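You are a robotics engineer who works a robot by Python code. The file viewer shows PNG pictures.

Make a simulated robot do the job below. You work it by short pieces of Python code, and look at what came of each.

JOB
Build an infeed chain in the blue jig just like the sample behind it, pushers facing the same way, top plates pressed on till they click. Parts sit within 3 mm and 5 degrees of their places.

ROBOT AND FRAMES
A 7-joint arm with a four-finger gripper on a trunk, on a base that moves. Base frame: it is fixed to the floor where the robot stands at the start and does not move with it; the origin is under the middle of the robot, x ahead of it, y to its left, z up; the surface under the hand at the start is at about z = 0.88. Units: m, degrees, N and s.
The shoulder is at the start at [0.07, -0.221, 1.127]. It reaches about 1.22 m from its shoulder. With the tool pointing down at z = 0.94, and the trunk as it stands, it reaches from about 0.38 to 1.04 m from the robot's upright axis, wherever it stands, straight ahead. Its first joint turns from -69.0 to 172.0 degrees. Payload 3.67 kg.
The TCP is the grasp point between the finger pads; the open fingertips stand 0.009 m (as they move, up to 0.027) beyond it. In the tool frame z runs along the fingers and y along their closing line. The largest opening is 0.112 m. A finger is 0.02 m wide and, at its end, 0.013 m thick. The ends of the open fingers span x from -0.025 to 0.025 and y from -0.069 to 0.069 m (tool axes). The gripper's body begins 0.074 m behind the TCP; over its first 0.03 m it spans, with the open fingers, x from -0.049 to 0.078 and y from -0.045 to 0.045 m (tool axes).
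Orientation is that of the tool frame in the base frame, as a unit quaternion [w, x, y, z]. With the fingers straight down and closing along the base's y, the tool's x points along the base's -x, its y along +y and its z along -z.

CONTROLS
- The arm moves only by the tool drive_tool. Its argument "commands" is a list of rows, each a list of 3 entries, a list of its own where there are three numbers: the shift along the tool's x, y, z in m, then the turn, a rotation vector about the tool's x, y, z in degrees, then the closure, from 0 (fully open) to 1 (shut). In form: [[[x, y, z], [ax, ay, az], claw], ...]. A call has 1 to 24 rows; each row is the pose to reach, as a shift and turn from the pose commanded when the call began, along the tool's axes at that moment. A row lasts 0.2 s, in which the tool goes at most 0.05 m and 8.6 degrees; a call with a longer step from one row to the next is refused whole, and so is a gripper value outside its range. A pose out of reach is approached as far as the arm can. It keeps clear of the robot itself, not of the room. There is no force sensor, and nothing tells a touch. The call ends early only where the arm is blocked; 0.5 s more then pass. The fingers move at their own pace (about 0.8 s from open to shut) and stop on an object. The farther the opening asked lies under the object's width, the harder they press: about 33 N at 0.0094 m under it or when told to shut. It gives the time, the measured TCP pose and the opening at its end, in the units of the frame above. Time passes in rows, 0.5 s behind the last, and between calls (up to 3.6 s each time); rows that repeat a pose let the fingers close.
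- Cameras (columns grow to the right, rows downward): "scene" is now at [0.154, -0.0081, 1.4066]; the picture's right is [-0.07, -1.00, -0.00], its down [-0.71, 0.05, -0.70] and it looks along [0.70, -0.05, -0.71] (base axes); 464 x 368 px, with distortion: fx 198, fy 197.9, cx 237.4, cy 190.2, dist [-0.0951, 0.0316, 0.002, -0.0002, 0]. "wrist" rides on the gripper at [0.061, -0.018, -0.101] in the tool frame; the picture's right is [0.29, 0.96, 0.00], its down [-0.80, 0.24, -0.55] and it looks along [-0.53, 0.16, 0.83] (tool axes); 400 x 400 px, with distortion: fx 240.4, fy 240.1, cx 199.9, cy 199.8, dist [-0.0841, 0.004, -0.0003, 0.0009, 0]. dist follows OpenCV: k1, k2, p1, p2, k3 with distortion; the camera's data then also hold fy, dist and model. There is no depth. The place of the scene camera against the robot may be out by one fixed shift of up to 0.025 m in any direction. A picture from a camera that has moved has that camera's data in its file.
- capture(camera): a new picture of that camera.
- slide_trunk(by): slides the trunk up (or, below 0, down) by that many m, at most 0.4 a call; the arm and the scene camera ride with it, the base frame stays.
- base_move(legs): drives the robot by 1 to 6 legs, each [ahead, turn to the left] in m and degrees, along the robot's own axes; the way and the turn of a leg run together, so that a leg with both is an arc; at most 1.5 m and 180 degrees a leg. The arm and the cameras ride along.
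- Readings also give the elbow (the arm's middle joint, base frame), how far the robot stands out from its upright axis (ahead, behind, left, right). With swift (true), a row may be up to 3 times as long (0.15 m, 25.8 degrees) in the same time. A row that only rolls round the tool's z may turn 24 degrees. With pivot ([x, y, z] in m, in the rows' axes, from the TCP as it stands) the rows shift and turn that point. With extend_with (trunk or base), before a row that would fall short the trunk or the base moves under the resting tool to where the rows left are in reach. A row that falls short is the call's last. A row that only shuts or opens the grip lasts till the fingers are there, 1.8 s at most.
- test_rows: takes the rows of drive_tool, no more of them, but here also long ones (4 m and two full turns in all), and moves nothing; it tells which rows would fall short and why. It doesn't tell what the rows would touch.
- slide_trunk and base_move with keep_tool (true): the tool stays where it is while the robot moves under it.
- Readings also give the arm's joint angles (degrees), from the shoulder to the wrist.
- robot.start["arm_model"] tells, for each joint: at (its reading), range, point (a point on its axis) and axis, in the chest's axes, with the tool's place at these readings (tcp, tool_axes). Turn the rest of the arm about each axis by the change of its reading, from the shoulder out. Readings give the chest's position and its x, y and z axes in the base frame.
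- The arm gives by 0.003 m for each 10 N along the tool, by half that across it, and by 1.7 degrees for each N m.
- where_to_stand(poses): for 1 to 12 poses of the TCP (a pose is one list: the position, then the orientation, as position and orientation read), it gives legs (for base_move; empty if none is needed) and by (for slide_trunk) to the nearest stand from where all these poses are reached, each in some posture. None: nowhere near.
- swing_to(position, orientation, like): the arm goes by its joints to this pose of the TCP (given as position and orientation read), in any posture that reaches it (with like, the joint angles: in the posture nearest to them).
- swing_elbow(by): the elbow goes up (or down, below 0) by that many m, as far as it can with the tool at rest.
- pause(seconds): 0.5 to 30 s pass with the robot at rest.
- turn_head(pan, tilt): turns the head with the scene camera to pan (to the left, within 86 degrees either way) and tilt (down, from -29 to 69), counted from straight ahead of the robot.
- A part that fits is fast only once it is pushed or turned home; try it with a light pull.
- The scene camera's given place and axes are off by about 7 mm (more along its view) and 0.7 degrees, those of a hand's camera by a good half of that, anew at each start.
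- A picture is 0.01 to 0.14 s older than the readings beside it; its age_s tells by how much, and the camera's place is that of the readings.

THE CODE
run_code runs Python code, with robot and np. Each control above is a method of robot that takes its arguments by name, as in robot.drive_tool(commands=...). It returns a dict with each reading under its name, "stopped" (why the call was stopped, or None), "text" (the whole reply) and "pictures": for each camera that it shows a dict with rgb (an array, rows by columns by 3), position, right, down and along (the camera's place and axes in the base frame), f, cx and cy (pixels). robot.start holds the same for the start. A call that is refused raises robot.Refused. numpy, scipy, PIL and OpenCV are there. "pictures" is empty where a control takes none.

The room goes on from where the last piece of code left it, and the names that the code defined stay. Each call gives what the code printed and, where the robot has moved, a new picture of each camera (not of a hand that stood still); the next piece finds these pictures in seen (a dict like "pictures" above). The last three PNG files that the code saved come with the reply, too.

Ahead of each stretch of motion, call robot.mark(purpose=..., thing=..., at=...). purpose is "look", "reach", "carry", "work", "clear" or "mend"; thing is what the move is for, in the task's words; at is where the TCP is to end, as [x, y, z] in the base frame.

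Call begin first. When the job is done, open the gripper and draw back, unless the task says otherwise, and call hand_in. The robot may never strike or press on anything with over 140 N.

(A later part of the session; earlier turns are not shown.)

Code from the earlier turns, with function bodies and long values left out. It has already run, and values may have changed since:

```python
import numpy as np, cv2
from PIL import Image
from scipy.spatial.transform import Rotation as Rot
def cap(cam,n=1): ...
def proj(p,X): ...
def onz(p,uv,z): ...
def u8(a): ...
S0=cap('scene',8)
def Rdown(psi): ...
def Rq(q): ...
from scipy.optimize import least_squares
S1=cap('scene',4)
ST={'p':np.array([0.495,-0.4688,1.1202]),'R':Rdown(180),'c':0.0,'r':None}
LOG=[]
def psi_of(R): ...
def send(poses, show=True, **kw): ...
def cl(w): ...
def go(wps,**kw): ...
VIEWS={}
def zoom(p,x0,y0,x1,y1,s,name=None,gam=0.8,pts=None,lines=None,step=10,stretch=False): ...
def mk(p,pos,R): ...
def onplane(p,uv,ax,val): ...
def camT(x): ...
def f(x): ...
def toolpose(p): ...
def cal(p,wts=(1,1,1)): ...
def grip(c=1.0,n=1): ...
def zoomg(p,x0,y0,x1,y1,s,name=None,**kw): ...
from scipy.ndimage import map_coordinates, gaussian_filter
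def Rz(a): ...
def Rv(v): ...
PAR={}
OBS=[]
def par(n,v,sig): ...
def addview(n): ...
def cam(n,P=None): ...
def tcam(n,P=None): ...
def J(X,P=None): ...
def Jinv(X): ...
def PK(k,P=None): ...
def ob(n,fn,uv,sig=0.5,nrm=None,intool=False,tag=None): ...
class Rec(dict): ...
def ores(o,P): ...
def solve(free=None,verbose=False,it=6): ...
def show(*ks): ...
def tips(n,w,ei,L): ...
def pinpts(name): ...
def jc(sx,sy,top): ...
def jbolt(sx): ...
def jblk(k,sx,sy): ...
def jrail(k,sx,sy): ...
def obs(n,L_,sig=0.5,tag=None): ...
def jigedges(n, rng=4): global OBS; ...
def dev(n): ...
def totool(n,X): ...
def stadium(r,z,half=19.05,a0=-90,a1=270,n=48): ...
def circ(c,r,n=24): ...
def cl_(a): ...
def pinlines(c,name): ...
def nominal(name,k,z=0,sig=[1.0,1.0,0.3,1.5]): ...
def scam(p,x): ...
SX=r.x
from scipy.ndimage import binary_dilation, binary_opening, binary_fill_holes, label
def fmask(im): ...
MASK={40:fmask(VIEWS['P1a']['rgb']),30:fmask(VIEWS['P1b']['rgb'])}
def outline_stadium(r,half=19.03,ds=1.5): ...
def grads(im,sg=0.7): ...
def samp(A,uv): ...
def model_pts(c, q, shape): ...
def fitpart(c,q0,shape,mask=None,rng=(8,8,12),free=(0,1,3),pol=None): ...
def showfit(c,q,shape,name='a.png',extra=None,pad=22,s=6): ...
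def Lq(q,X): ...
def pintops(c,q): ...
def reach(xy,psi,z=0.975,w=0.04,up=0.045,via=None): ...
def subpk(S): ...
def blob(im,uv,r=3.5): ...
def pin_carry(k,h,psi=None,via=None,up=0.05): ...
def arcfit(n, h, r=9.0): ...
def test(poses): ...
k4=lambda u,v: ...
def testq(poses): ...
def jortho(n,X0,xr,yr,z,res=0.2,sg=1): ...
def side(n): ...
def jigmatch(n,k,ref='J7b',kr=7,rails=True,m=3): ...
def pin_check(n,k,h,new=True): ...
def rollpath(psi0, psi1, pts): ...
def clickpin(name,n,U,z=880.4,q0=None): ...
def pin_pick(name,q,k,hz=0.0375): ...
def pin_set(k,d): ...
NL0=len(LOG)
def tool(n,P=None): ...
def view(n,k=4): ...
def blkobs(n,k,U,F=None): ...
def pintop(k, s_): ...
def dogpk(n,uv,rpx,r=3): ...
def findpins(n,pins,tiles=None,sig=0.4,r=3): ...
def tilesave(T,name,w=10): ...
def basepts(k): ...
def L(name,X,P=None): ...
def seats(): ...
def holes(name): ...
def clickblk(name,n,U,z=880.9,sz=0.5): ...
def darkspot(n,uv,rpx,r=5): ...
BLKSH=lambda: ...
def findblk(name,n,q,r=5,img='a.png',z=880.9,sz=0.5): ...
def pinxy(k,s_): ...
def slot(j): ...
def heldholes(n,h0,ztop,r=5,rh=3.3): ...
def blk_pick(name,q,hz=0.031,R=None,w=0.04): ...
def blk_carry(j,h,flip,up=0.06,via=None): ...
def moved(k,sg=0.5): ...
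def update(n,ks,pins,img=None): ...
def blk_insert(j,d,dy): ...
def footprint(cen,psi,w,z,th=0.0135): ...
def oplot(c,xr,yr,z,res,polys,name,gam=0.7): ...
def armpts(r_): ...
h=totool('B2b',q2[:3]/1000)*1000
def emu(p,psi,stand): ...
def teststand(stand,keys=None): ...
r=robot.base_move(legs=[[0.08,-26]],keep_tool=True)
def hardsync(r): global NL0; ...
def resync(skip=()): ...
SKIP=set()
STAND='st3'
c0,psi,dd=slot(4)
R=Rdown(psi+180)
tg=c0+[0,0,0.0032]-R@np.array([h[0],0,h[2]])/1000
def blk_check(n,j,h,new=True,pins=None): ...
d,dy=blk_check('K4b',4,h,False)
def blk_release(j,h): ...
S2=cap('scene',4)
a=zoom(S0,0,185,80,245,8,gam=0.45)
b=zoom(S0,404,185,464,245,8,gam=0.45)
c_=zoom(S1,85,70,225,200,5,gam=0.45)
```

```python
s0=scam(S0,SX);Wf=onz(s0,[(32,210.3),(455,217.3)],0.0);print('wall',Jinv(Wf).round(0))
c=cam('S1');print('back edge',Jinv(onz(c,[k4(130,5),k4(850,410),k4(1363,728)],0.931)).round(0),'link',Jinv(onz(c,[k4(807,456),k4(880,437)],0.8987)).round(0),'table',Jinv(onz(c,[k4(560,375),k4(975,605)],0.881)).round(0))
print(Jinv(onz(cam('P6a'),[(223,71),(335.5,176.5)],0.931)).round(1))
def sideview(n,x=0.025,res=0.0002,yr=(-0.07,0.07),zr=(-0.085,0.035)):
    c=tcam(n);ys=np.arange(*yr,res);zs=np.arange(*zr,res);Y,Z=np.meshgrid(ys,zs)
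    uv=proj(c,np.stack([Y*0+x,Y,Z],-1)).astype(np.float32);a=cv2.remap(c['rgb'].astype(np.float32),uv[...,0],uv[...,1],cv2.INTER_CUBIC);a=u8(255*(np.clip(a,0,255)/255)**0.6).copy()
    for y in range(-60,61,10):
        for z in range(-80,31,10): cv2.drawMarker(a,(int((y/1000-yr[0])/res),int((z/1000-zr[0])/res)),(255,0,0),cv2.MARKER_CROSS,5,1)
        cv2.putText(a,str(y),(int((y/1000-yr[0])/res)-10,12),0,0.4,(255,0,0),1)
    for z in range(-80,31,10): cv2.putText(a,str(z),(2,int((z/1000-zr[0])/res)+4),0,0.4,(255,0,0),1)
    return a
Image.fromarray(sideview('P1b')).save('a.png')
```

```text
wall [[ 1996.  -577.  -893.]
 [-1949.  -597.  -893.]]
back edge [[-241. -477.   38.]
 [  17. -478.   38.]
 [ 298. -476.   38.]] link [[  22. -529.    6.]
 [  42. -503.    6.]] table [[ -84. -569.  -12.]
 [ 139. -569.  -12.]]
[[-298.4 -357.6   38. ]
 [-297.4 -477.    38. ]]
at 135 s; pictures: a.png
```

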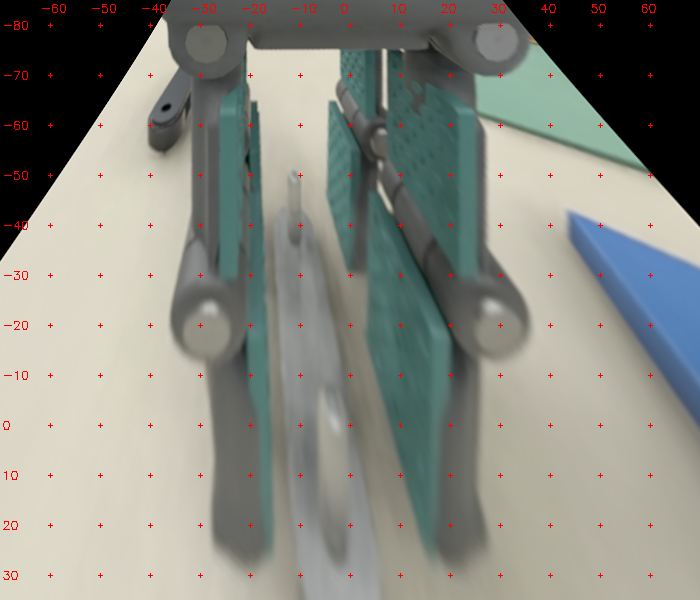

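```python
def toolview(sc_,t,R,axis,val,res=0.0006):
    a_=np.arange(-0.11,0.11,res);zs=np.arange(-0.30,0.04,res);A,Z=np.meshgrid(a_,zs)
    X=np.stack([A,A*0+val,Z],-1) if axis==0 else np.stack([A*0+val,A,Z],-1)
    uv=proj(sc_,X@R.T+t).astype(np.float32);a=cv2.remap(sc_['rgb'].astype(np.float32),uv[...,0],uv[...,1],cv2.INTER_CUBIC);a=u8(255*(np.clip(a,0,255)/255)**0.5).copy()
    for y in range(-100,101,20):
        for z in range(-280,31,20): cv2.drawMarker(a,(int((y/1000+0.11)/res),int((z/1000+0.3)/res)),(255,0,0),cv2.MARKER_CROSS,4,1)
        cv2.putText(a,str(y),(int((y/1000+0.11)/res)-10,12),0,0.3,(255,0,0),1)
    for z in range(-280,31,20): cv2.putText(a,str(z),(2,int((z/1000+0.3)/res)+4),0,0.3,(255,0,0),1)
    return a
U=[(152.3,198.8),(339.7,196.7),(345.5,215.7),(147.7,218.2)]
r_=least_squares(lambda x:np.r_[((proj(scam(S2,x),[jc(1,-1,1)(PAR),jc(-1,-1,1)(PAR),jc(-1,1,0)(PAR),jc(1,1,0)(PAR)])-U)/0.7).ravel(),(x[:3]-SX[:3])/3,(x[3:]-SX[3:])/0.3],SX);print(r_.x.round(2),r_.fun.round(1));s2=scam(S2,r_.x)
t,R=tool('K4d')
a=toolview(s2,t,R,0,0.0);t0,R0=tool('W0');b=toolview(s0,t0,R0,1,0.0)
Image.fromarray(np.hstack([a,b])).resize((1467,1134)).save('a.png')
```

```text
[  3.39  -0.14 -16.48   0.63   0.62  -0.13] [ 0.1 -1.2 -0.2 -0.8 -0.2  1.3  0.1  0.6  0.2  0.2  0.1  0.6 -0.4 -0.4]
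at 135 s; pictures: a.png
```

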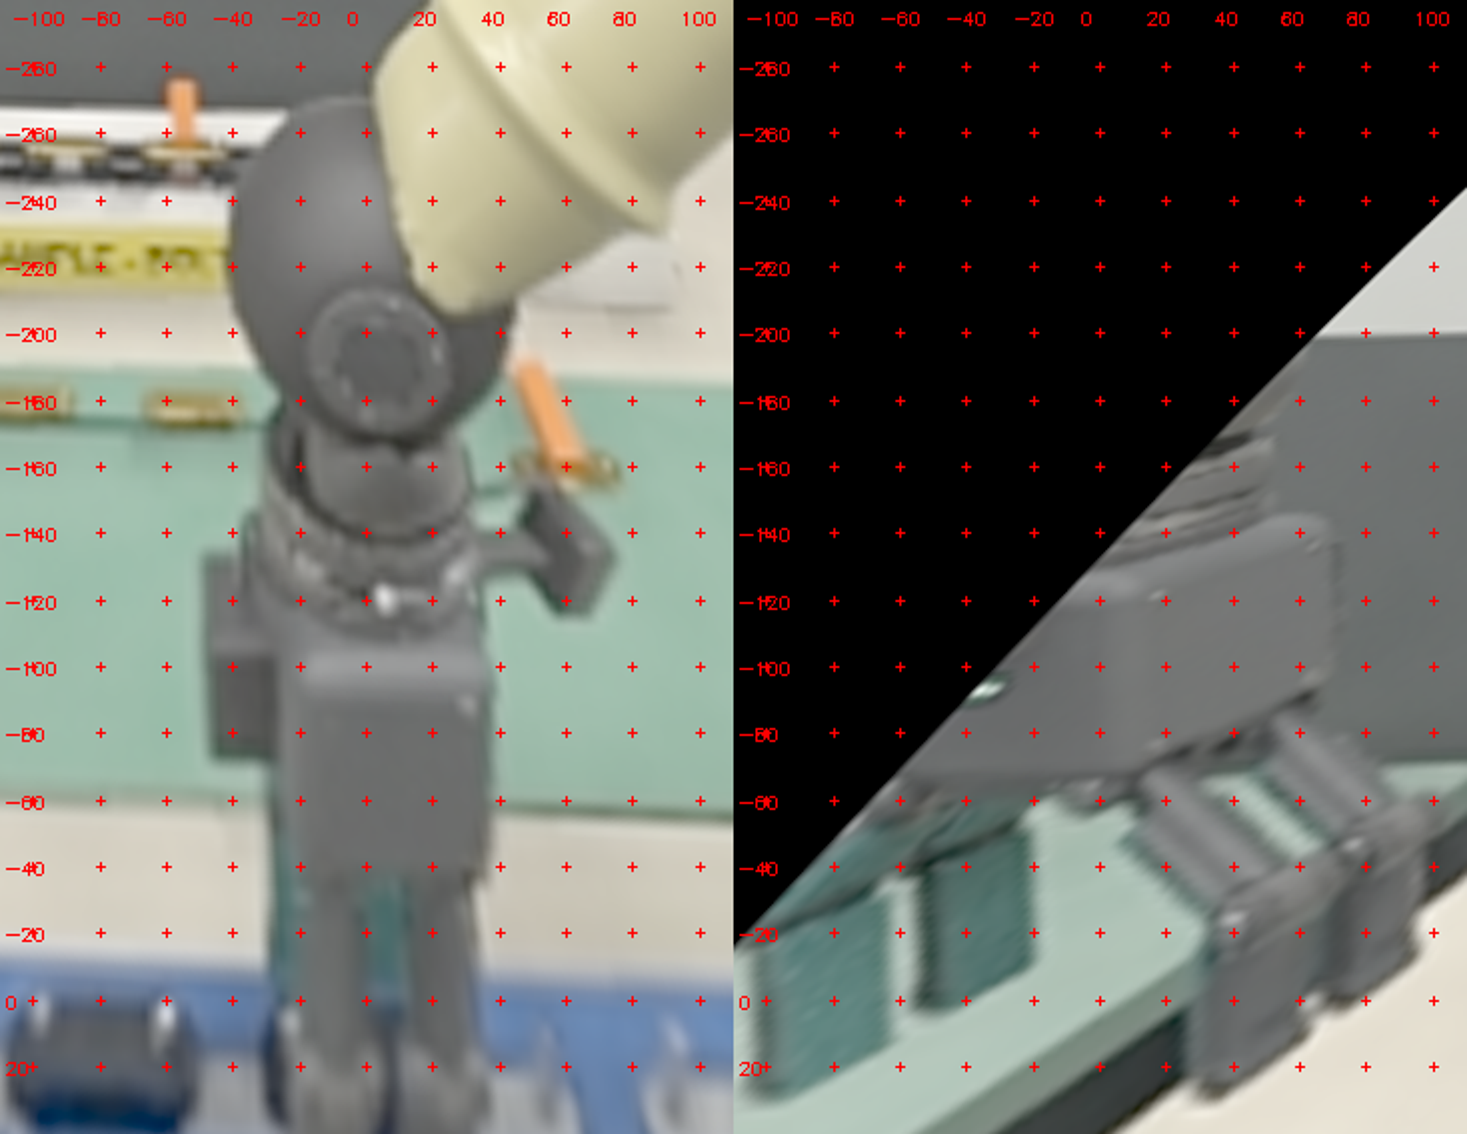

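```python
cB=J([33.6,-513.9,0]);ps=PAR['jig'][3]+52.4;R=Rdown(ps);tg=np.r_[cB[:2],0]-R@[0.005,0,0]
p0=ST['p'].copy()
wp=[(p0+[0,0,0.05],ST['R'],ST['c']),([0.78,-0.08,1.04],Rdown(205),cl(0.035)),([1.06,tg[1],1.04],Rdown(ps+3),cl(0.027)),([tg[0],tg[1],1.025],R,cl(0.027)),([tg[0],tg[1],0.985],R,cl(0.027))]
test(wp+[([tg[0],tg[1],0.915],R,.7)])
robot.mark(purpose="reach",thing="black link behind the sample",at=[tg[0],tg[1],0.916])
go(wp,blend=0.7,v=0.04);print(ST['r']['chest axes'][2],ST['r']['elbow'])
resync();c=view('B6a');zoom(c,0,0,400,300,3,'a.png',gam=0.6,step=20)
```

```text
every row is in reach
t 139.9 cmd [ 1.1184 -0.0684  0.985 ] psi 136.5 err mm [2.3 0.5 1.1] deg [0.23 0.28 0.1 ] w 0.0266 q [115.1, -0.2, 20.9, 45.3, -19.6, -72.6, 58.9] trunk 0.262
[0.0003, -0.0002, 1.0] [0.6659, -0.1813, 1.3205]
resync [ 0.29  0.41  0.35  0.04 -0.01  0.04] 5
at 140 s; pictures: scene, wrist, a.png
```

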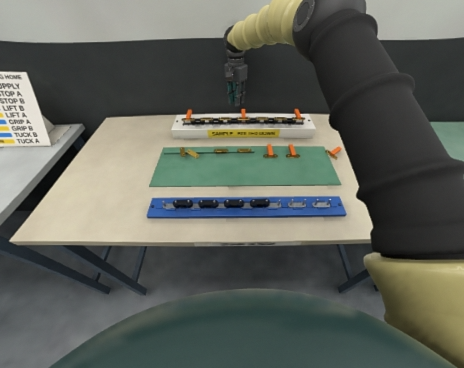

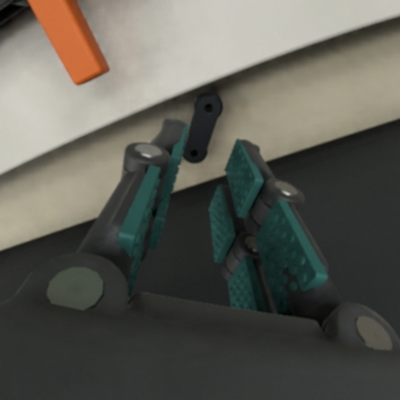

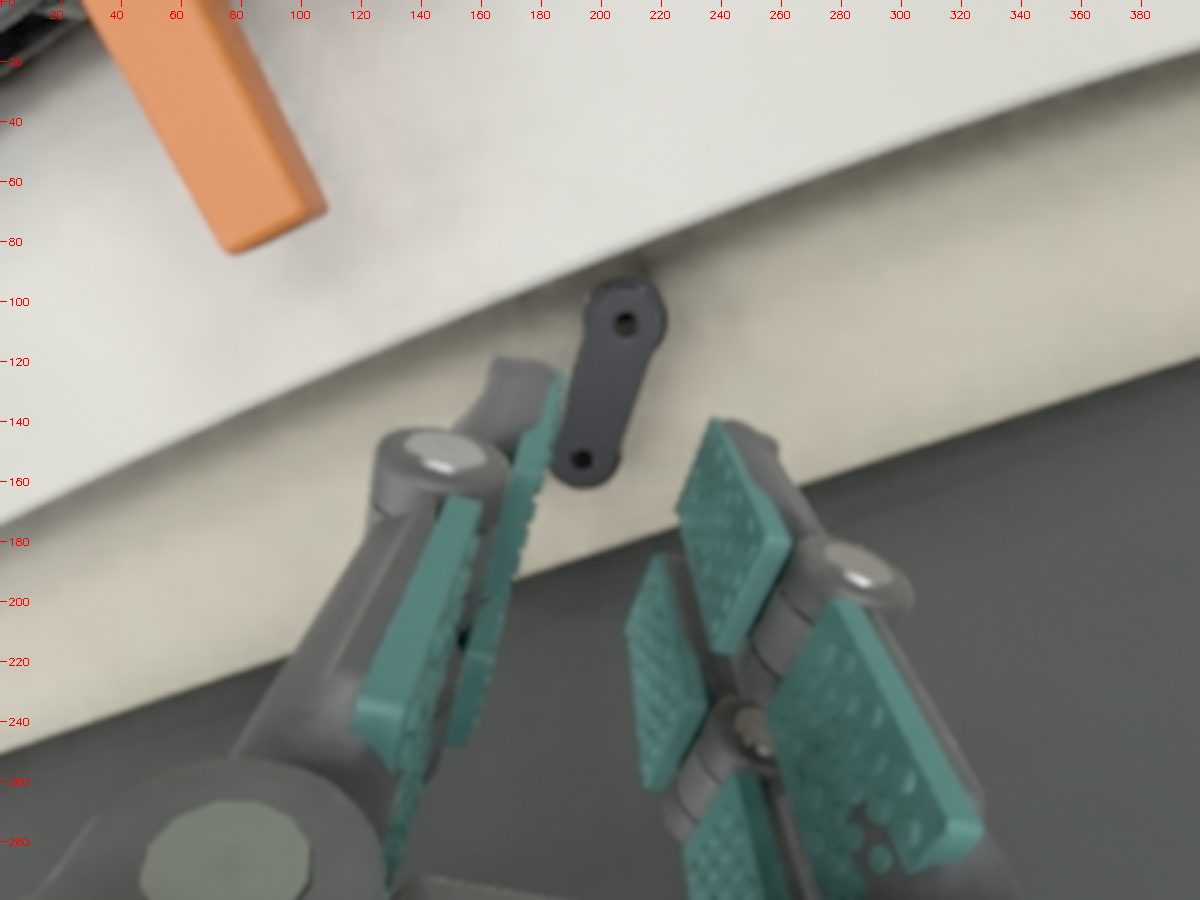

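```python
q=clickblk('B6','B6a',[darkspot('B6a',u,3.5,3)[0] for u in [(208.3,107.3),(193.8,152.5)]])
c=cam('B6a');E_=Jinv(onz(c,[(0,174),(100,126.5),(200,86),(300,48),(399,15.5)],0.931));print(E_.round(1));Yb=E_[1:4,1].mean()
print(Jinv(q[:3]/1000),q[3]-PAR['jig'][3],dev('B6a'))
R=Rdown(q[3])
for off in (4,5,6):
    tg=q[:3]/1000-R@[off/1000,0,0]
    print(off,[round(float(Yb-Jinv(tg+R@np.array([25,-y,0])/1000)[1]),1) for y in (13.3+12.5,13.3+19,13.3+21)],'wall',round(float(Jinv(tg+R@np.array([-31,45,0])/1000)[1]+587),1))
```

```text
B6 [1114.79  -64.8   881.17  136.58] [17.73 11.  ] [-0.1  0.4  0.1 -0.6]
[[-116.4 -478.4   38. ]
 [ -23.2 -477.8   38. ]
 [  46.2 -478.6   38. ]
 [ 106.7 -478.4   38. ]
 [ 165.8 -478.2   38. ]]
[  33.75745228 -513.88099849  -11.79100419] 52.510667806132986 (array([ 0.17, -0.33,  0.6 ]), array([0.06, 0.24, 0.11]))
4 [3.2, -0.7, -1.9] wall 18.0
5 [4.0, 0.1, -1.1] wall 17.2
6 [4.8, 0.9, -0.3] wall 16.4
at 140 s; pictures: none, as the robot has not moved
```

```python
tg=q[:3]/1000-R@[0.0063,0,0]+[0,0,0.0362]
go([(np.r_[tg[:2],0.965],R,ST['c']),(tg,R,ST['c'])],v=0.016,blend=0.4)
view('B6b');q2=findblk('B6','B6b',q);h=totool('B6b',q2[:3]/1000)*1000;print(h,dev('B6b'),q2[3]-psi_of(tool('B6b')[1]))
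```

```text
t 141.6 cmd [ 1.1194 -0.0691  0.9174] psi 136.6 err mm [ 0.9 -0.5  0.5] deg [ 0.19  0.17 -0.01] w 0.0266 q [111.4, 0.1, 20.9, 46.5, -20.9, -67.8, 59.4] trunk 0.262
B6 [1114.79  -64.82  881.14  135.74] [17.73 11.  ] [-0.2 -0.1  0.2  0.1]
[ 6.31149807  0.6616671  36.37140689] (array([-0.35, -0.57,  0.12]), array([0.1 , 0.13, 0.03])) -0.8714502280639636
at 142 s; pictures: scene, wrist, a.png
```

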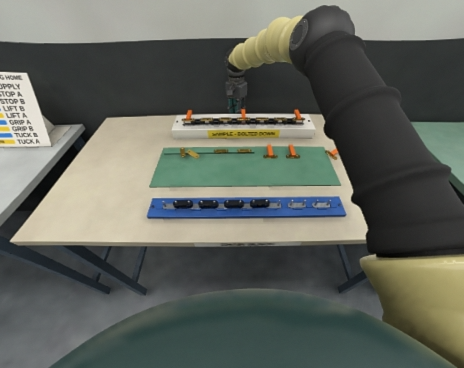

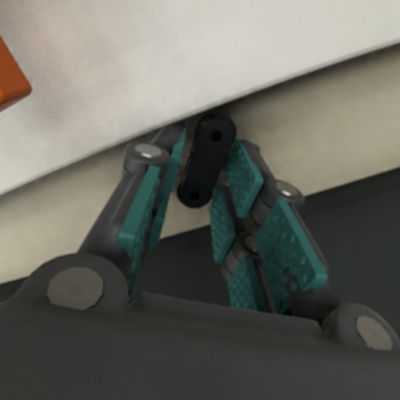

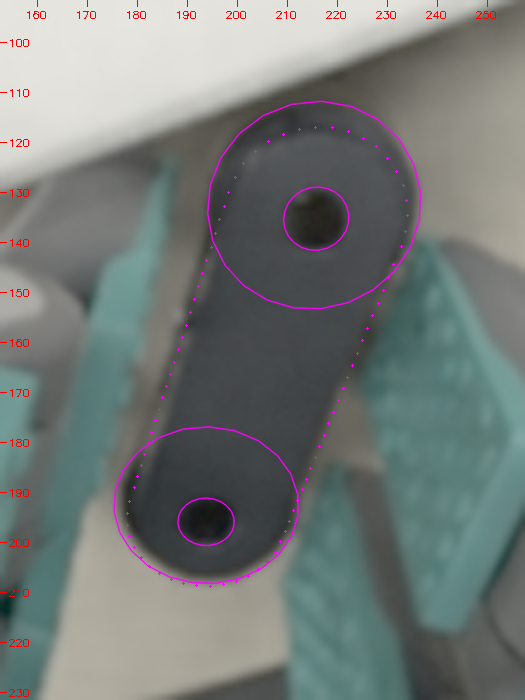

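```python
r=grip(1.0);assert 0.016<r['grip_width']<0.025
p0=ST['p'].copy()
d,dy=blk_carry(5,h,0,up=0.125,via=[([0.93,-0.10,1.04],Rdown(120),1)])
resync();print(ST['r']['elbow'])
```

```text
t 142.1 cmd [ 1.1194 -0.0691  0.9174] psi 136.6 err mm [ 1.1 -0.7  0.1] deg [ 0.19  0.17 -0.01] w 0.0204 q [111.4, 0.1, 20.9, 46.5, -20.9, -67.9, 59.4] trunk 0.262
t 146.0 cmd [ 0.5879 -0.1655  0.9645] psi 85.1 err mm [-0.2 -0.8 -0. ] deg [-0.24  0.09 -0.07] w 0.0204 q [162.4, 0.8, 5.4, 140.0, -6.9, -22.8, 106.2] trunk 0.262
holes in hand [[25.04, -0.31, 18.65], [-12.6, -0.37, 18.65]] [0.48 0.78] dist 37.65 dev (array([-0.32, -0.4 , -0.28]), array([-0.25,  0.11, -0.1 ]))
to go [  0.73   0.62 -31.69] turn 0.19 pin gap 38.17
resync [ 0.29 -0.23  0.13  0.03  0.02 -0.02] 8
[0.3709, -0.1984, 1.6135]
at 146 s; pictures: scene, wrist, b.png
```

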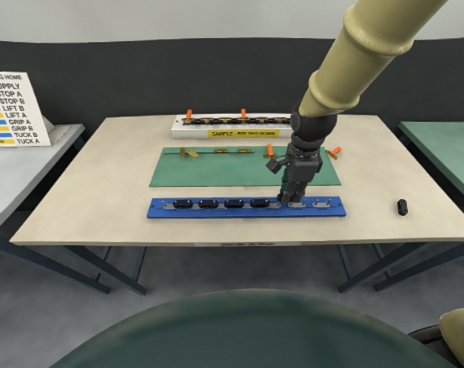

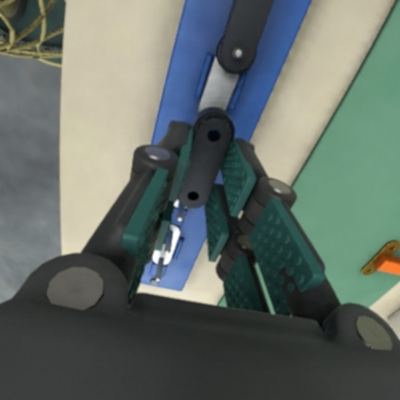

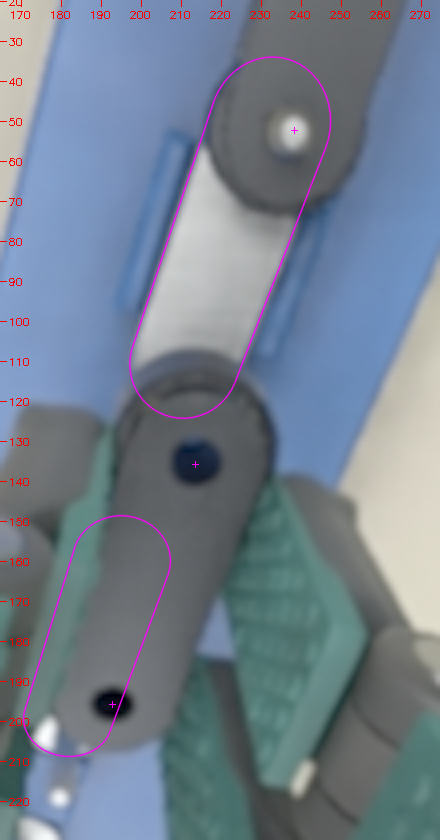

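```python
def rescale(n,h,ref=37.87):
    zt=h[2]-PAR['blk'][0];A,U,V=heldholes(n,h,zt);h=h.copy();h[2]+=(ref/np.linalg.norm(A[0]-A[1])-1)*(zt+99.4)*0.8;return h
h=rescale('K5b',h);d,dy=blk_check('K5b',5,h,False)
blk_insert(5,d,dy);blk_release(5,h)
update('K5d',[5,6],[(5,-1),(5,1),(6,-1),(6,1)])
q=PAR['B1'].copy()
robot.mark(purpose="reach",thing="black link at the near right",at=[q[0]/1000,q[1]/1000,0.912])
reach(q[:2]/1000,q[3],z=0.965,up=0.05);print(ST['r']['chest axes'][2],ST['r']['elbow'])
view('B1a');q=findblk('B1','B1a',q)
```

```text
holes in hand [[24.87, -0.22, 19.21], [-12.95, -0.27, 19.21]] [0.48 0.78] dist 37.82 dev (array([-0.32, -0.4 , -0.28]), array([-0.25,  0.11, -0.1 ]))
to go [  0.66   0.89 -31.13] turn 0.18 pin gap 38.17
t 147.4 cmd [ 0.5889 -0.1649  0.934 ] psi 85.3 err mm [-0.2  0.8  1.6] deg [-0.19 -0.01 -0.23] w 0.0204 q [158.4, 0.6, 5.3, 140.2, -8.4, -18.6, 107.6] trunk 0.262
t 148.0 cmd [ 0.5889 -0.1649  0.934 ] psi 85.3 err mm [-0.1  0.3  0.1] deg [-0.03 -0.02 -0.07] w 0.0404 q [158.3, 0.7, 5.3, 140.3, -8.4, -18.5, 107.5] trunk 0.262
resync [-0.07  0.22  0.17 -0.03  0.   -0.03] 10
dev (array([ 0.11, -0.81, -0.57]), array([-0.01,  0.07, -0.18]))
1 [ 0.74 -0.18] 0.08 | 2 [0.48 0.21] -1.2 | 3 [0.45 0.6 ] 0.57 | 4 [0.02 0.57] 0.51 | 5 [ 0.06 -0.1 ] -0.61 | 6 [-0.11 -0.24] -0.75 | 7 [-0.06  0.44] -0.05 | 
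t 150.7 cmd [ 0.5399 -0.5387  0.965 ] psi 149.4 err mm [-1.  -1.5 -0.5] deg [-0.03 -0.11  0.19] w 0.0404 q [169.7, 23.6, -37.8, 128.9, -23.8, -30.1, 9.0] trunk 0.262
[0.0004, -0.0001, 1.0] [0.2912, -0.4244, 1.5856]
B1 [ 539.95 -538.82  880.69  149.31] [17.73 11.  ] [ 0.  -0.1  0.   0.1]
at 151 s; pictures: scene, wrist, b.png, c.png, a.png
```

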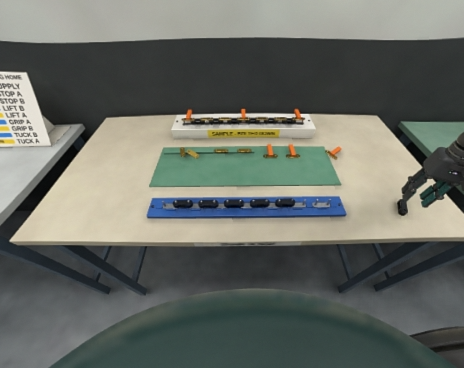

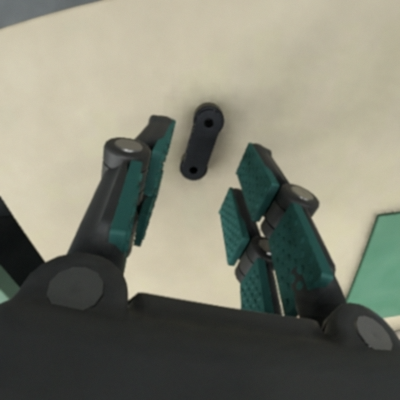

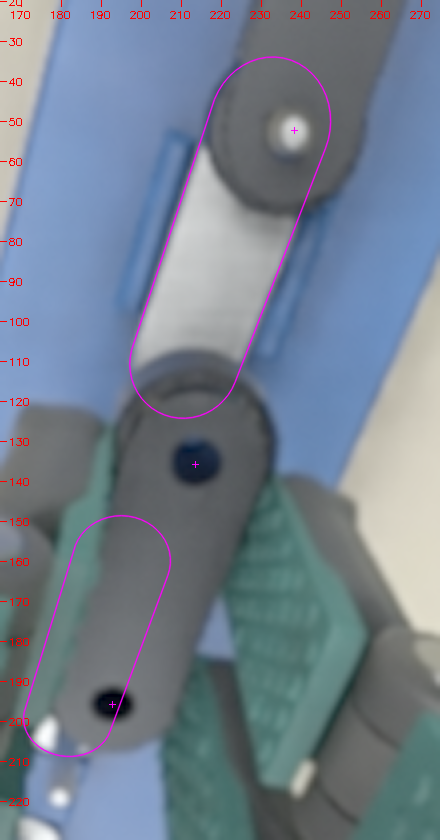

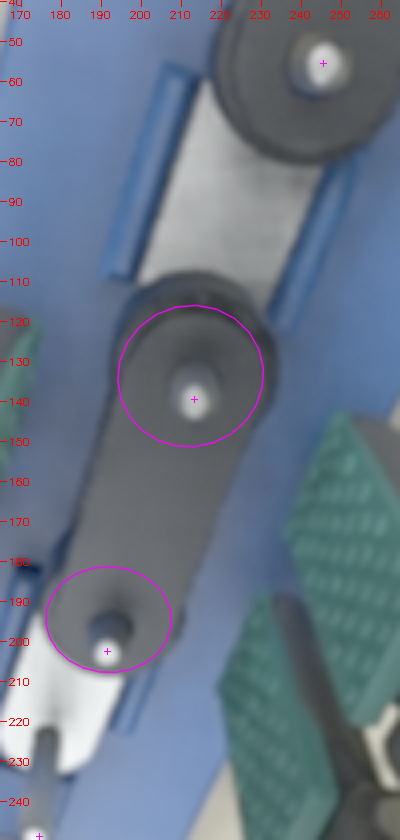

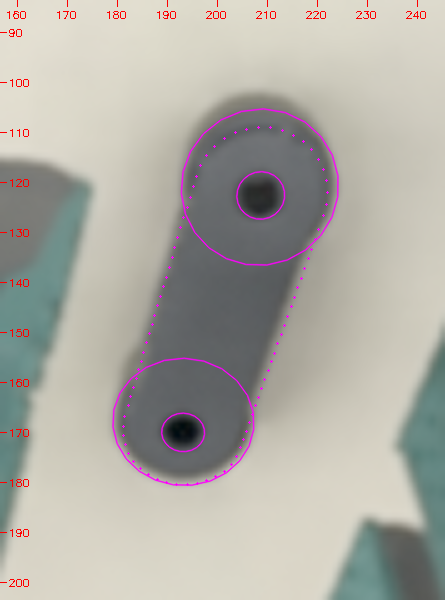

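```python
h=blk_pick('B1',q)
d,dy=blk_carry(6,h,0,up=0.07)
resync();print(ST['r']['elbow'])
```

```text
t 151.7 cmd [ 0.5407 -0.5385  0.9117] psi 149.3 err mm [-0.1  0.7  0.2] deg [-0.14 -0.08  0.06] w 0.0404 q [162.5, 25.0, -37.4, 129.3, -21.2, -22.6, 6.7] trunk 0.262
B1 [ 539.91 -538.77  880.81  149.29] [17.73 11.  ] [-0.1  0.2  0.  -0.3]
in hand before grip [ 0.1 -0.1 30.6] yaw -0.1
t 152.2 cmd [ 0.5407 -0.5385  0.9117] psi 149.3 err mm [ 0.1 -0.4  0.6] deg [-0.14 -0.08  0.06] w 0.0209 q [162.6, 24.9, -37.4, 129.3, -21.1, -22.7, 6.8] trunk 0.262
t 155.8 cmd [ 0.5802 -0.2349  0.9588] psi 83.4 err mm [-0.3 -1.1 -0.5] deg [-0.08  0.09 -0.17] w 0.0209 q [160.7, -9.9, -10.7, 141.0, 31.5, -24.7, 60.4] trunk 0.262
holes in hand [[18.96, -0.41, 12.86], [-18.62, -0.39, 12.86]] [0.58 0.78] dist 37.58 dev (array([ 0.65, -1.06, -0.41]), array([-0.08,  0.05, -0.04]))
to go [ -0.23   1.   -31.59] turn 0.01 pin gap 38.06
resync [-0.12 -0.16 -0.04 -0.03 -0.02  0.01] 14
[0.383, -0.1144, 1.6034]
at 156 s; pictures: scene, wrist, b.png
```

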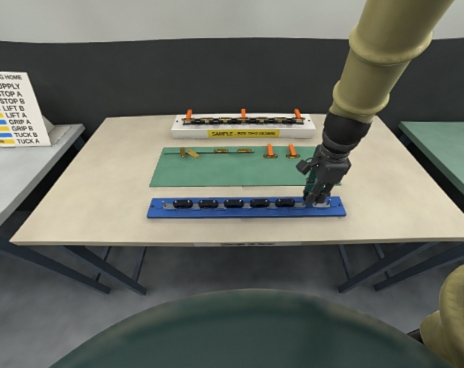

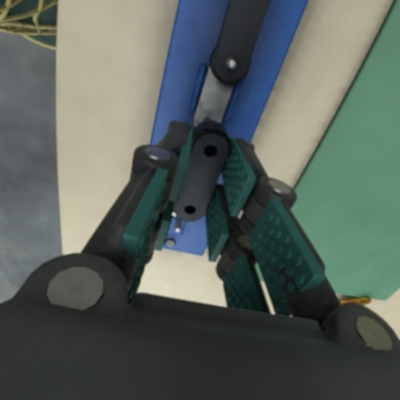

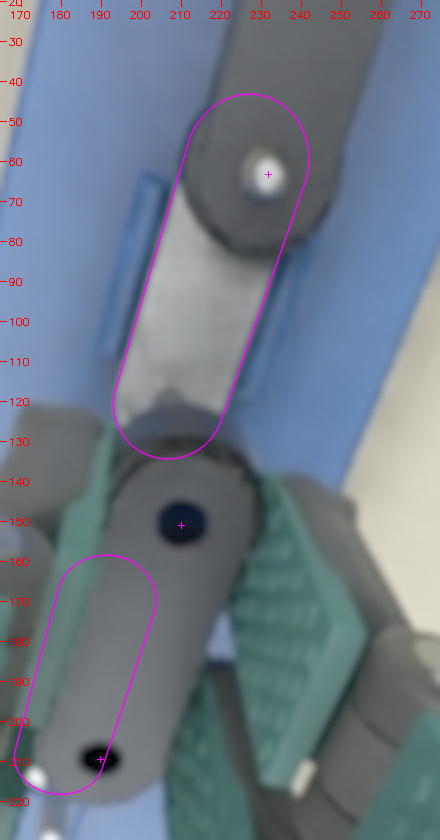

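```python
h=rescale('K6b',h);d,dy=blk_check('K6b',6,h,False)
blk_insert(6,d,dy);blk_release(6,h)
update('K6d',[6,7],[(6,-1),(6,1),(7,-1),(7,1)])
robot.mark(purpose="reach",thing="plain top plate at the ridge's right end",at=[0.858,-0.0725,0.921])
reach((0.858,-0.0725),84,z=0.965,w=0.03,up=0.05)
c=view('G4a');zoom(c,80,0,330,250,4,'a.png',gam=0.8,step=20)
import os;os.remove('b.png')
```

```text
holes in hand [[18.7, -0.29, 13.55], [-19.11, -0.27, 13.55]] [0.58 0.79] dist 37.81 dev (array([ 0.65, -1.06, -0.41]), array([-0.08,  0.05, -0.04]))
to go [ -0.3    1.38 -30.91] turn 0.01 pin gap 38.06
t 157.2 cmd [ 0.5798 -0.2337  0.9283] psi 83.5 err mm [ 0.8 -0.4  0.5] deg [-0.05  0.1  -0.19] w 0.0203 q [157.1, -7.8, -9.4, 141.4, 32.8, -19.9, 59.6] trunk 0.262
t 158.0 cmd [ 0.5798 -0.2337  0.9283] psi 83.5 err mm [ 0.2 -1.6 -0.9] deg [ 0.03  0.02 -0.03] w 0.0406 q [156.9, -7.6, -9.4, 141.4, 32.8, -19.6, 59.5] trunk 0.262
resync [ 0.07 -0.12 -0.01 -0.    0.   -0.  ] 16
dev (array([ 0.06, -0.68, -0.38]), array([-0.02,  0.07, -0.08]))
1 [ 0.74 -0.18] 0.08 | 2 [0.48 0.21] -1.2 | 3 [0.45 0.6 ] 0.57 | 4 [0.02 0.57] 0.51 | 5 [ 0.06 -0.1 ] -0.61 | 6 [-0.15  0.17] -1.43 | 7 [-0.01  0.21] 1.37 | 
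t 160.4 cmd [ 0.858  -0.0725  0.965 ] psi 84.0 err mm [-0.6  0.6 -1.9] deg [-0.25 -0.07 -0.32] w 0.03 q [143.9, -12.4, 3.1, 101.5, 11.9, -42.1, 97.2] trunk 0.262
at 160 s; pictures: scene, wrist, c.png, a.png
```

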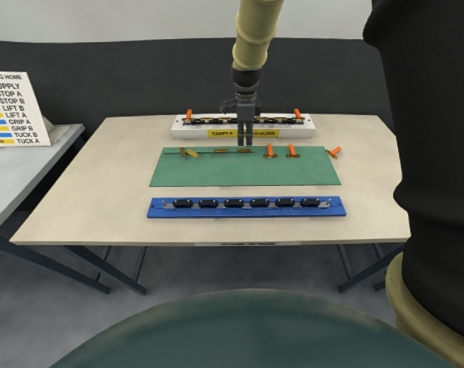

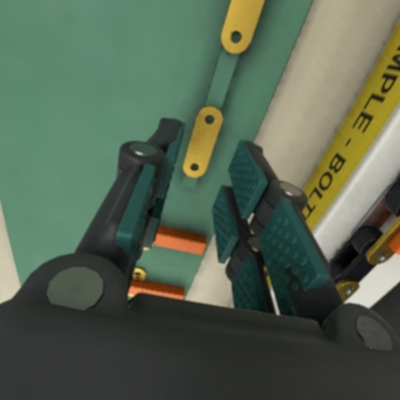

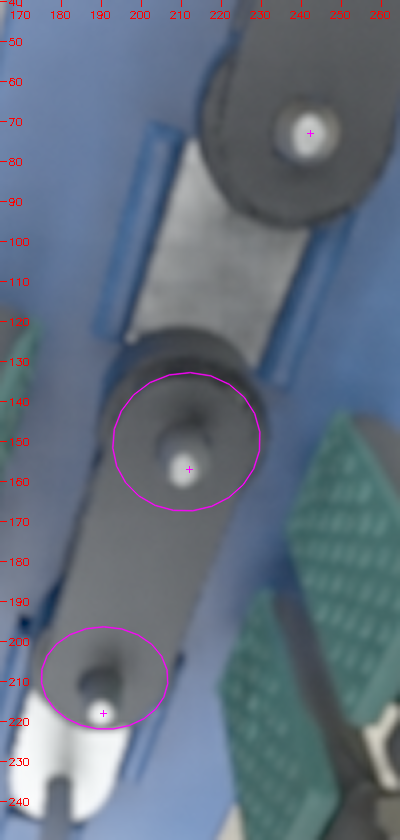

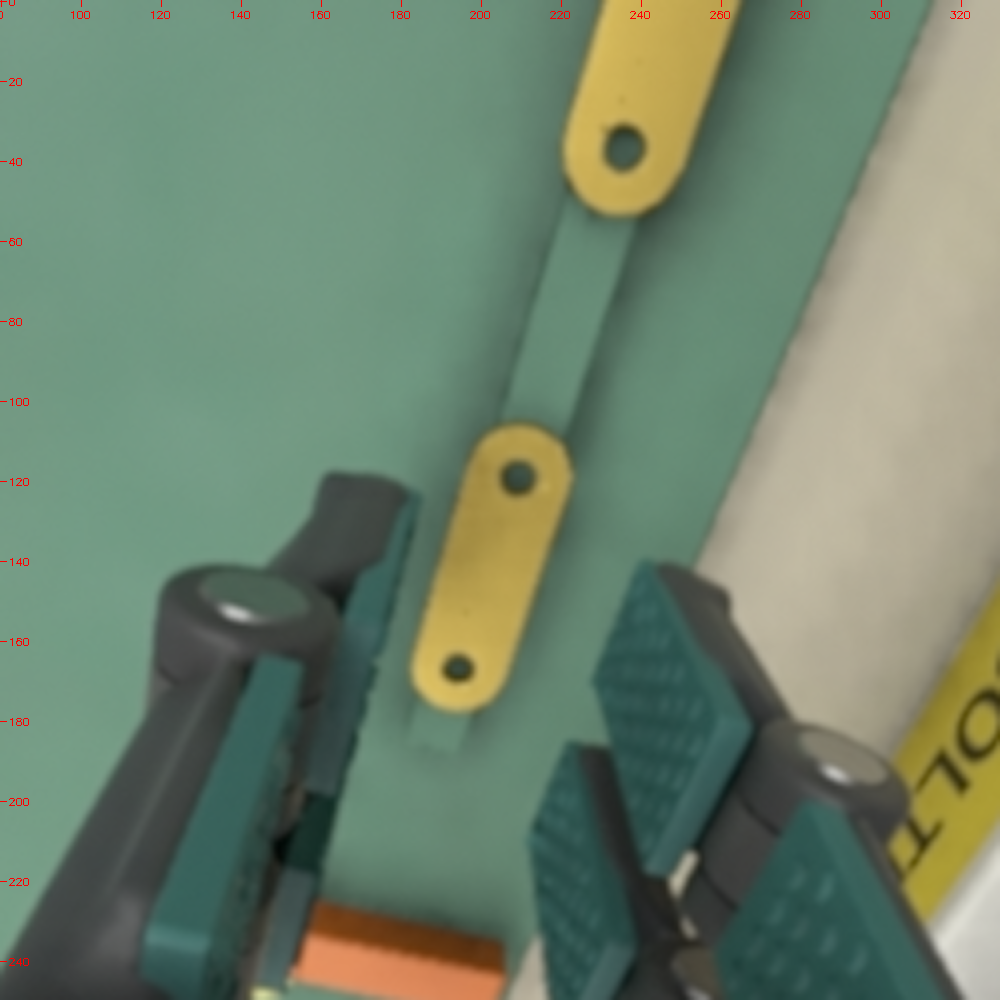

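```python
def holefit(n,uv,rpx):
    # centre of a dark hole in a yellow plate: weighted centroid of the non-yellow area
    im=VIEWS[n]['rgb'];u=np.array(uv,float)
    for _ in range(4):
        R_=int(rpx*1.9)+1;x0,y0=int(round(u[0]))-R_,int(round(u[1]))-R_
        if x0<0 or y0<0: return u
        a=im[y0:y0+2*R_+1,x0:x0+2*R_+1];g=a[...,0];Y,X=np.mgrid[y0:y0+2*R_+1,x0:x0+2*R_+1];rr=np.hypot(X-u[0],Y-u[1])
        ring=(rr>rpx*1.3)&(rr<rpx*1.7);hi_=np.median(g[ring]);lo_=np.percentile(g[rr<rpx],25)
        w=np.clip(((hi_-g)/(hi_-lo_)-0.3)/0.4,0,1)*(rr<rpx*1.45);u=np.array([(w*X).sum(),(w*Y).sum()])/w.sum()
    return u
def Rp(q): return Rz(q[3])@Rot.from_euler('xy',q[4:6],degrees=True).as_matrix()
def Lp(q,X): return (np.asarray(X,float)@Rp(q).T+q[:3])/1000
GSH=[outline_stadium(9.25,19.05)+(-3,0)]
def goldedges(n,name,mask=None,rng=3):
    c=cam(n);q=PAR[name];im=VIEWS[n]['rgb'];g=im[...,0]-im[...,2]*0.6-im[...,1]*0.2
    P2,N2,z0,z1=GSH[0];cl0=(c['position']*1000-q[:3])@Rp(q);vis=((cl0[:2]-P2)*N2).sum(1)>0;z=np.where(vis,-1.5,0)
    X=np.c_[P2,z];a=proj(c,Lp(q,X));nn=proj(c,Lp(q,X+np.c_[N2,z*0]*.2))-a;t=proj(c,Lp(q,X+np.c_[-N2[:,1],N2[:,0],z*0]*.2))-a;t/=np.linalg.norm(t,axis=1)[:,None];n2=np.c_[-t[:,1],t[:,0]];n2*=np.sign((n2*nn).sum(1))[:,None]
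    s_=np.arange(-rng-1.5,rng+1.51,.25);pts_=a[:,None]+s_[None,:,None]*n2[:,None];pr=map_coordinates(g,[pts_[...,1],pts_[...,0]],order=1);keep=[];U=[]
    M=None if mask is None else binary_dilation(mask,iterations=3)
    for i in range(len(a)):
        if a[i].min()<6 or a[i].max()>393 or (M is not None and M[int(a[i,1]),int(a[i,0])]): continue
        if pr[i,:3].mean()-pr[i,-3:].mean()<20: continue
        gr=-np.gradient(gaussian_filter(pr[i],2));k=np.argmax(gr)
        if k<4 or k>len(gr)-5: continue
        w=np.clip(gr[k-4:k+5]-.5*gr[k],0,None);keep.append(i);U.append(a[i]+n2[i]*(s_[k-4:k+5]*w).sum()/w.sum())
    OBS[:]=[o for o in OBS if not(o['v']==n and o['tag']==name+'e')]
    if len(keep)>8: ob(n,lambda P,X=X[keep],N=np.c_[N2,z*0][keep]:Lp(P[name],X+N*P['gr'][0]),U,0.3*np.sqrt(len(keep)/6),nrm=n2[keep],tag=name+'e')
    return len(keep)
par('gr',[0,-0.7],[0.5,0.5])   # outline radius correction, height of the seen hole centre
def gholes(name,ss=(1,-1)): return lambda P:Lp(P[name],[[s_*19.05,0,P['gr'][1]] for s_ in ss])
def findgold(name,n,U=None,ss=(1,-1),mask=None,edges=True):
    c=cam(n);X=gholes(name,ss)(PAR)
    if U is None: U=proj(c,X)
    U=[holefit(n,u,240*0.0032/np.linalg.norm(x-c['position'])) for u,x in zip(U,X)]
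    ob(n,gholes(name,ss),U,0.25,tag=name);o=OBS[-1];solve([name,'v'+n])
    if edges:
        for _ in range(2): goldedges(n,name,mask);solve([name,'v'+n,'gr'])
    print(name,n,PAR[name].round(2),(ores(o,PAR)*.25).round(1),PAR['gr'].round(2));return PAR[name].copy()
def showgold(name,n,img='a.png',s=5,pad=18):
    c=cam(n);q=PAR[name];ex=[proj(c,Lp(q,circ([s_*19.05,0,0],3.3))) for s_ in(1,-1)]
    return showfit(c,q,[outline_stadium(9.25+PAR['gr'][0],19.05)+(-1.5,0)],img,extra=ex,pad=pad,s=s)
par('G4',[858,-72,897.5,84,0,0],[10,10,3,5,.3,.3]);par('G3',[867.7,18.8,897.5,84,0,0],[10,10,3,5,.3,.3])
findgold('G4','G4a',[(209.2,119),(194.3,166.5)],mask=MASK[30])
findgold('G3','B3a',[(131.3,91.5),(171.2,51.2)],mask=MASK[40]);findgold('G3','G4a',[(235.7,36.3)],ss=(-1,),mask=MASK[30])
solve(['G3','G4','gr','vG4a','vB3a']);show('G3','G4','gr')
q=PAR['G4'].copy();q[2]=(q[2]+PAR['G3'][2])/2
def gold_down(name,q,hz=0.0235,w=0.03):
    R=Rdown(q[3]);tg=q[:3]/1000+[0,0,hz]-np.r_[dev(name+'a')[0][:2],0]/2000
    go([(tg,R,cl(w))],v=0.025);n=name+'b';view(n);q2=findgold(name,n,mask=MASK[30]);h=totool(n,q2[:3]/1000)*1000
    print('in hand before grip',h.round(2),'yaw',(q2[3]-psi_of(tool(n)[1])).round(1),dev(n));showgold(name,n);return h
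h=gold_down('G4',q)
```

```text
G4 G4a [858.57 -71.34 895.97  84.22   0.    -0.02] [ 0.1  0.1  0.1 -0.1] [-0.24 -0.68]
G3 B3a [867.77  18.83 897.14  84.11  -0.01   0.01] [ 0.1 -0.  -0.1  0. ] [-0.23 -0.66]
G3 G4a [867.73  18.72 897.46  84.08  -0.     0.  ] [ 0.1 -0.1] [-0.21 -0.75]
G3 [867.76  18.77 897.24  84.09  -0.01   0.01] +- [0.19 0.24 0.95 0.25 0.3  0.3 ]
G4 [858.64 -70.99 895.95  84.22   0.    -0.02] +- [0.27 0.38 0.98 0.3  0.3  0.3 ]
gr [-0.23 -0.68] +- [0.07 0.34]
t 161.4 cmd [ 0.8591 -0.0714  0.9201] psi 84.2 err mm [-0.2  1.4 -0.5] deg [-0.25 -0.07 -0.06] w 0.03 q [140.3, -12.7, 3.0, 101.6, 12.3, -38.3, 96.4] trunk 0.262
G4 G4b [858.61 -70.99 895.98  84.19   0.01  -0.04] [ 0.1  0.1  0.1 -0.2] [-0.24 -0.59]
in hand before grip [-0.76 -0.55 23.68] yaw -0.0 (array([ 0.16,  1.22, -0.43]), array([-0.2 ,  0.02, -0.02]))
at 161 s; pictures: scene, wrist, a.png
```

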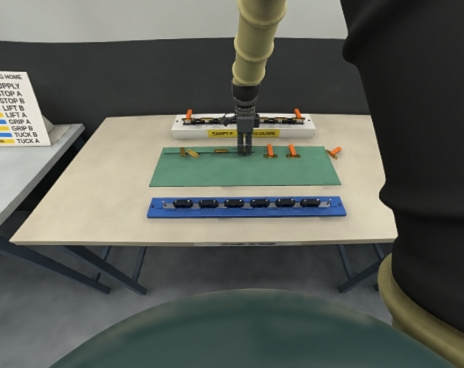

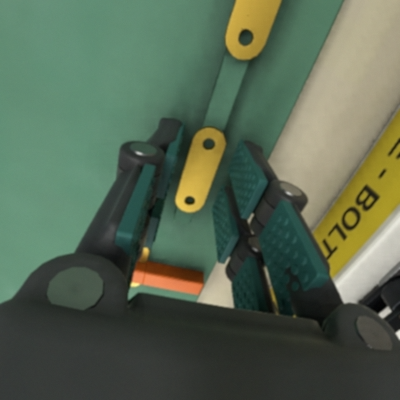

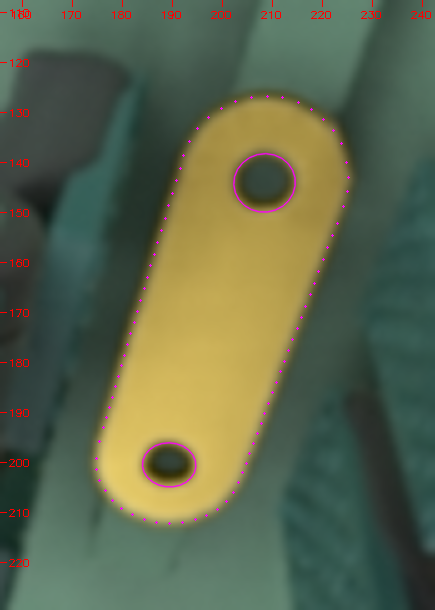

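```python
def heldgold(n,h,free_tilt=False,mask=None):
    # pose of the held plate in the tool frame (top face centre)
    c=tcam(n);U=[]
    for s_ in(1,-1):
        X=np.array([h[0]+s_*19.05,0,h[2]+0.6])/1000;U.append(holefit(n,proj(c,X),240*0.0032/np.linalg.norm(X-c['position'])))
    f=lambda x:np.r_[(proj(c,np.array([[x[0]+s_*19.05*np.cos(np.radians(x[3])),x[1]+s_*19.05*np.sin(np.radians(x[3])),x[2]+0.6] for s_ in(1,-1)])/1000)-U).ravel()/0.15,(x[2]-h[2])/1.5]
    return least_squares(f,np.r_[h[0],0,h[2],0]).x,U
ZTOP=24.0
def gold_carry(k,h,flip,up=0.05,via=None,hover=0.012):
    q=PAR['L%d'%k];R=Rdown(q[3]+180*flip);tg=L('L%d'%k,[0,0,ZTOP])-R@np.array([h[0],0,h[2]])/1000
    robot.mark(purpose="carry",thing="top plate onto the pins of link %d"%k,at=tg.tolist())
    p0=ST['p'].copy()
    go([(p0+[0,0,up],ST['R'],1)]+(via or [])+[(tg+[0,0,0.04],R,1),(tg+[0,0,hover],R,1)],blend=0.5,v=0.045);resync()
    return gold_check('T%db'%k,k,h)
def gold_check(n,k,h,new=True,img='b.png'):
    if new:
        view(n);jigedges(n);solve(['v'+n]);sg=side(n)
        findpins(n,[(k-sg,-sg)] if 1<=k-sg<=7 else [],r=4);solve(['v'+n]);jigedges(n);solve(['v'+n])
    x,U=heldgold(n,h);t,R=tool(n);W=t+R@x[:3]/1000;d=L('L%d'%k,[0,0,ZTOP])-W
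    dy=(PAR['L%d'%k][3]-(psi_of(R)-x[3])+90)%180-90
    print('held',x.round(2),'to go',(d*1000).round(2),'turn %.2f'%dy,'dev',dev(n))
    cc=cam(n);pts_=U+[o['uv'][0] for o in OBS if o['v']==n and str(o['tag']).startswith('top')]
    zoom(VIEWS[n],165,50,265,230,5,img,gam=0.7,pts=pts_,lines=[proj(cc,L('L%d'%k,circ([s_*19.05,0,28.8],1.5))) for s_ in(1,-1)])
    return d,dy,x
send([(ST['p']+[0,0,-0.0012],ST['R'],ST['c'])]*1+[(ST['p']+[0,0,-0.0012],ST['R'],1)])
print(ST['r']['grip_width']);assert 0.014<ST['r']['grip_width']<0.021
view('G4g');x,U=heldgold('G4g',h-[0,0,1]);print(x);h=x[:3]
d,dy,x=gold_carry(6,h,0)
```

```text
t 162.1 cmd [ 0.8591 -0.0714  0.9189] psi 84.2 err mm [0.5 0.9 0.9] deg [-0.08  0.09 -0.06] w 0.0181 q [140.2, -12.7, 3.0, 101.5, 12.4, -38.2, 96.4] trunk 0.262
0.0181
[-0.77162499 -0.19297535 22.21151568  0.01216494]
t 164.6 cmd [ 0.5843 -0.1962  0.9512] psi 82.6 err mm [ 0.9 -0.9 -0.4] deg [-0.15  0.17  0.14] w 0.0181 q [161.1, -3.1, -1.2, 140.7, 8.8, -20.7, 88.8] trunk 0.262
resync [ 0.03  0.11 -0.08 -0.03  0.    0.  ] 20
held [-0.77 -0.08 22.07  0.5 ] to go [ -0.83   0.16 -11.81] turn 0.37 dev (array([ 0.92, -0.23, -0.25]), array([-0.13,  0.11,  0.13]))
at 165 s; pictures: scene, wrist, b.png
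```

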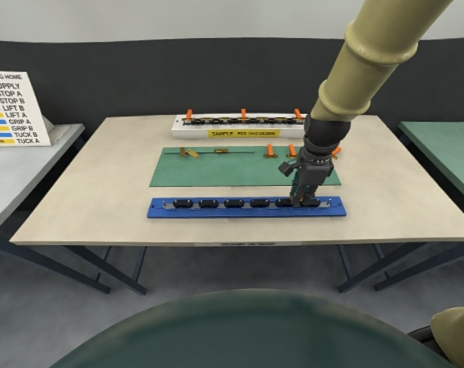

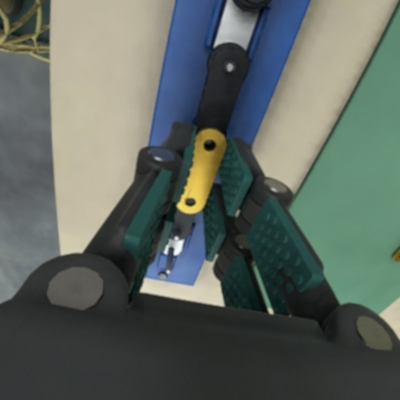

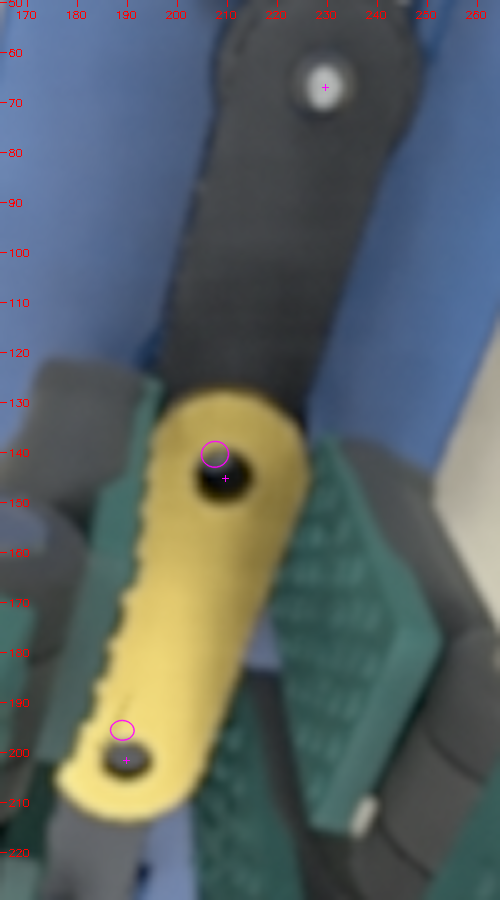

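```python
def togo(n,k,x):
    t,R=tool(n);d=L('L%d'%k,[0,0,ZTOP])-(t+R@x[:3]/1000);dy=(PAR['L%d'%k][3]-(psi_of(R)-x[3])+90)%180-90;return d,dy
x=np.array([-0.77,-0.19,22.2,0]);d,dy=togo('T6b',6,x);print(d*1000,dy)
p0=ST['p'].copy();R=Rz(dy)@ST['R'];HOME=p0+d
robot.mark(purpose="work",thing="press the top plate home on link 6",at=HOME.tolist())
SKIP|=set(range(len(LOG),len(LOG)+6))
send([(p0+[d[0],d[1],-z],R,1) for z in (0.001,0.004,0.008,-d[2])])
def gold_state(n,k,x,img=None):
    view(n);jigedges(n);solve(['v'+n]);sg=side(n)
    findpins(n,[(k-sg,-sg)] if 1<=k-sg<=7 else [],r=4);solve(['v'+n])
    t,R=tool(n);print(n,'plate top if not slipped %.2f'%Jinv(t+R@x[:3]/1000)[2],'dev',dev(n))
    c=tcam(n);ls=[proj(c,(cl_(stadium(9.0,0))+x[:3])/1000)]
    return zoom(VIEWS[n],170,115,235,225,7,img,gam=0.7,lines=ls)
Z=[zoom(VIEWS['T6b'],170,115,235,225,7,gam=0.7,lines=[proj(tcam('T6b'),(cl_(stadium(9.0,0))+x[:3])/1000)])]
Z.append(gold_state('T6c',6,x));Image.fromarray(np.hstack(Z)).save('a.png')
```

```text
[ -0.72309021   0.1512373  -11.682897  ] -0.13353195137625562
t 165.7 cmd [ 0.5836 -0.1959  0.9394] psi 82.5 err mm [ 0.8 -0.8  2.6] deg [-0.07 -0.24  0.27] w 0.0181 q [159.9, -2.8, -1.2, 141.0, 9.0, -18.9, 88.5] trunk 0.262
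T6c plate top if not slipped 26.99 dev (array([ 0.54, -0.58,  2.74]), array([-0.04, -0.19,  0.19]))
at 166 s; pictures: scene, wrist, a.png
```

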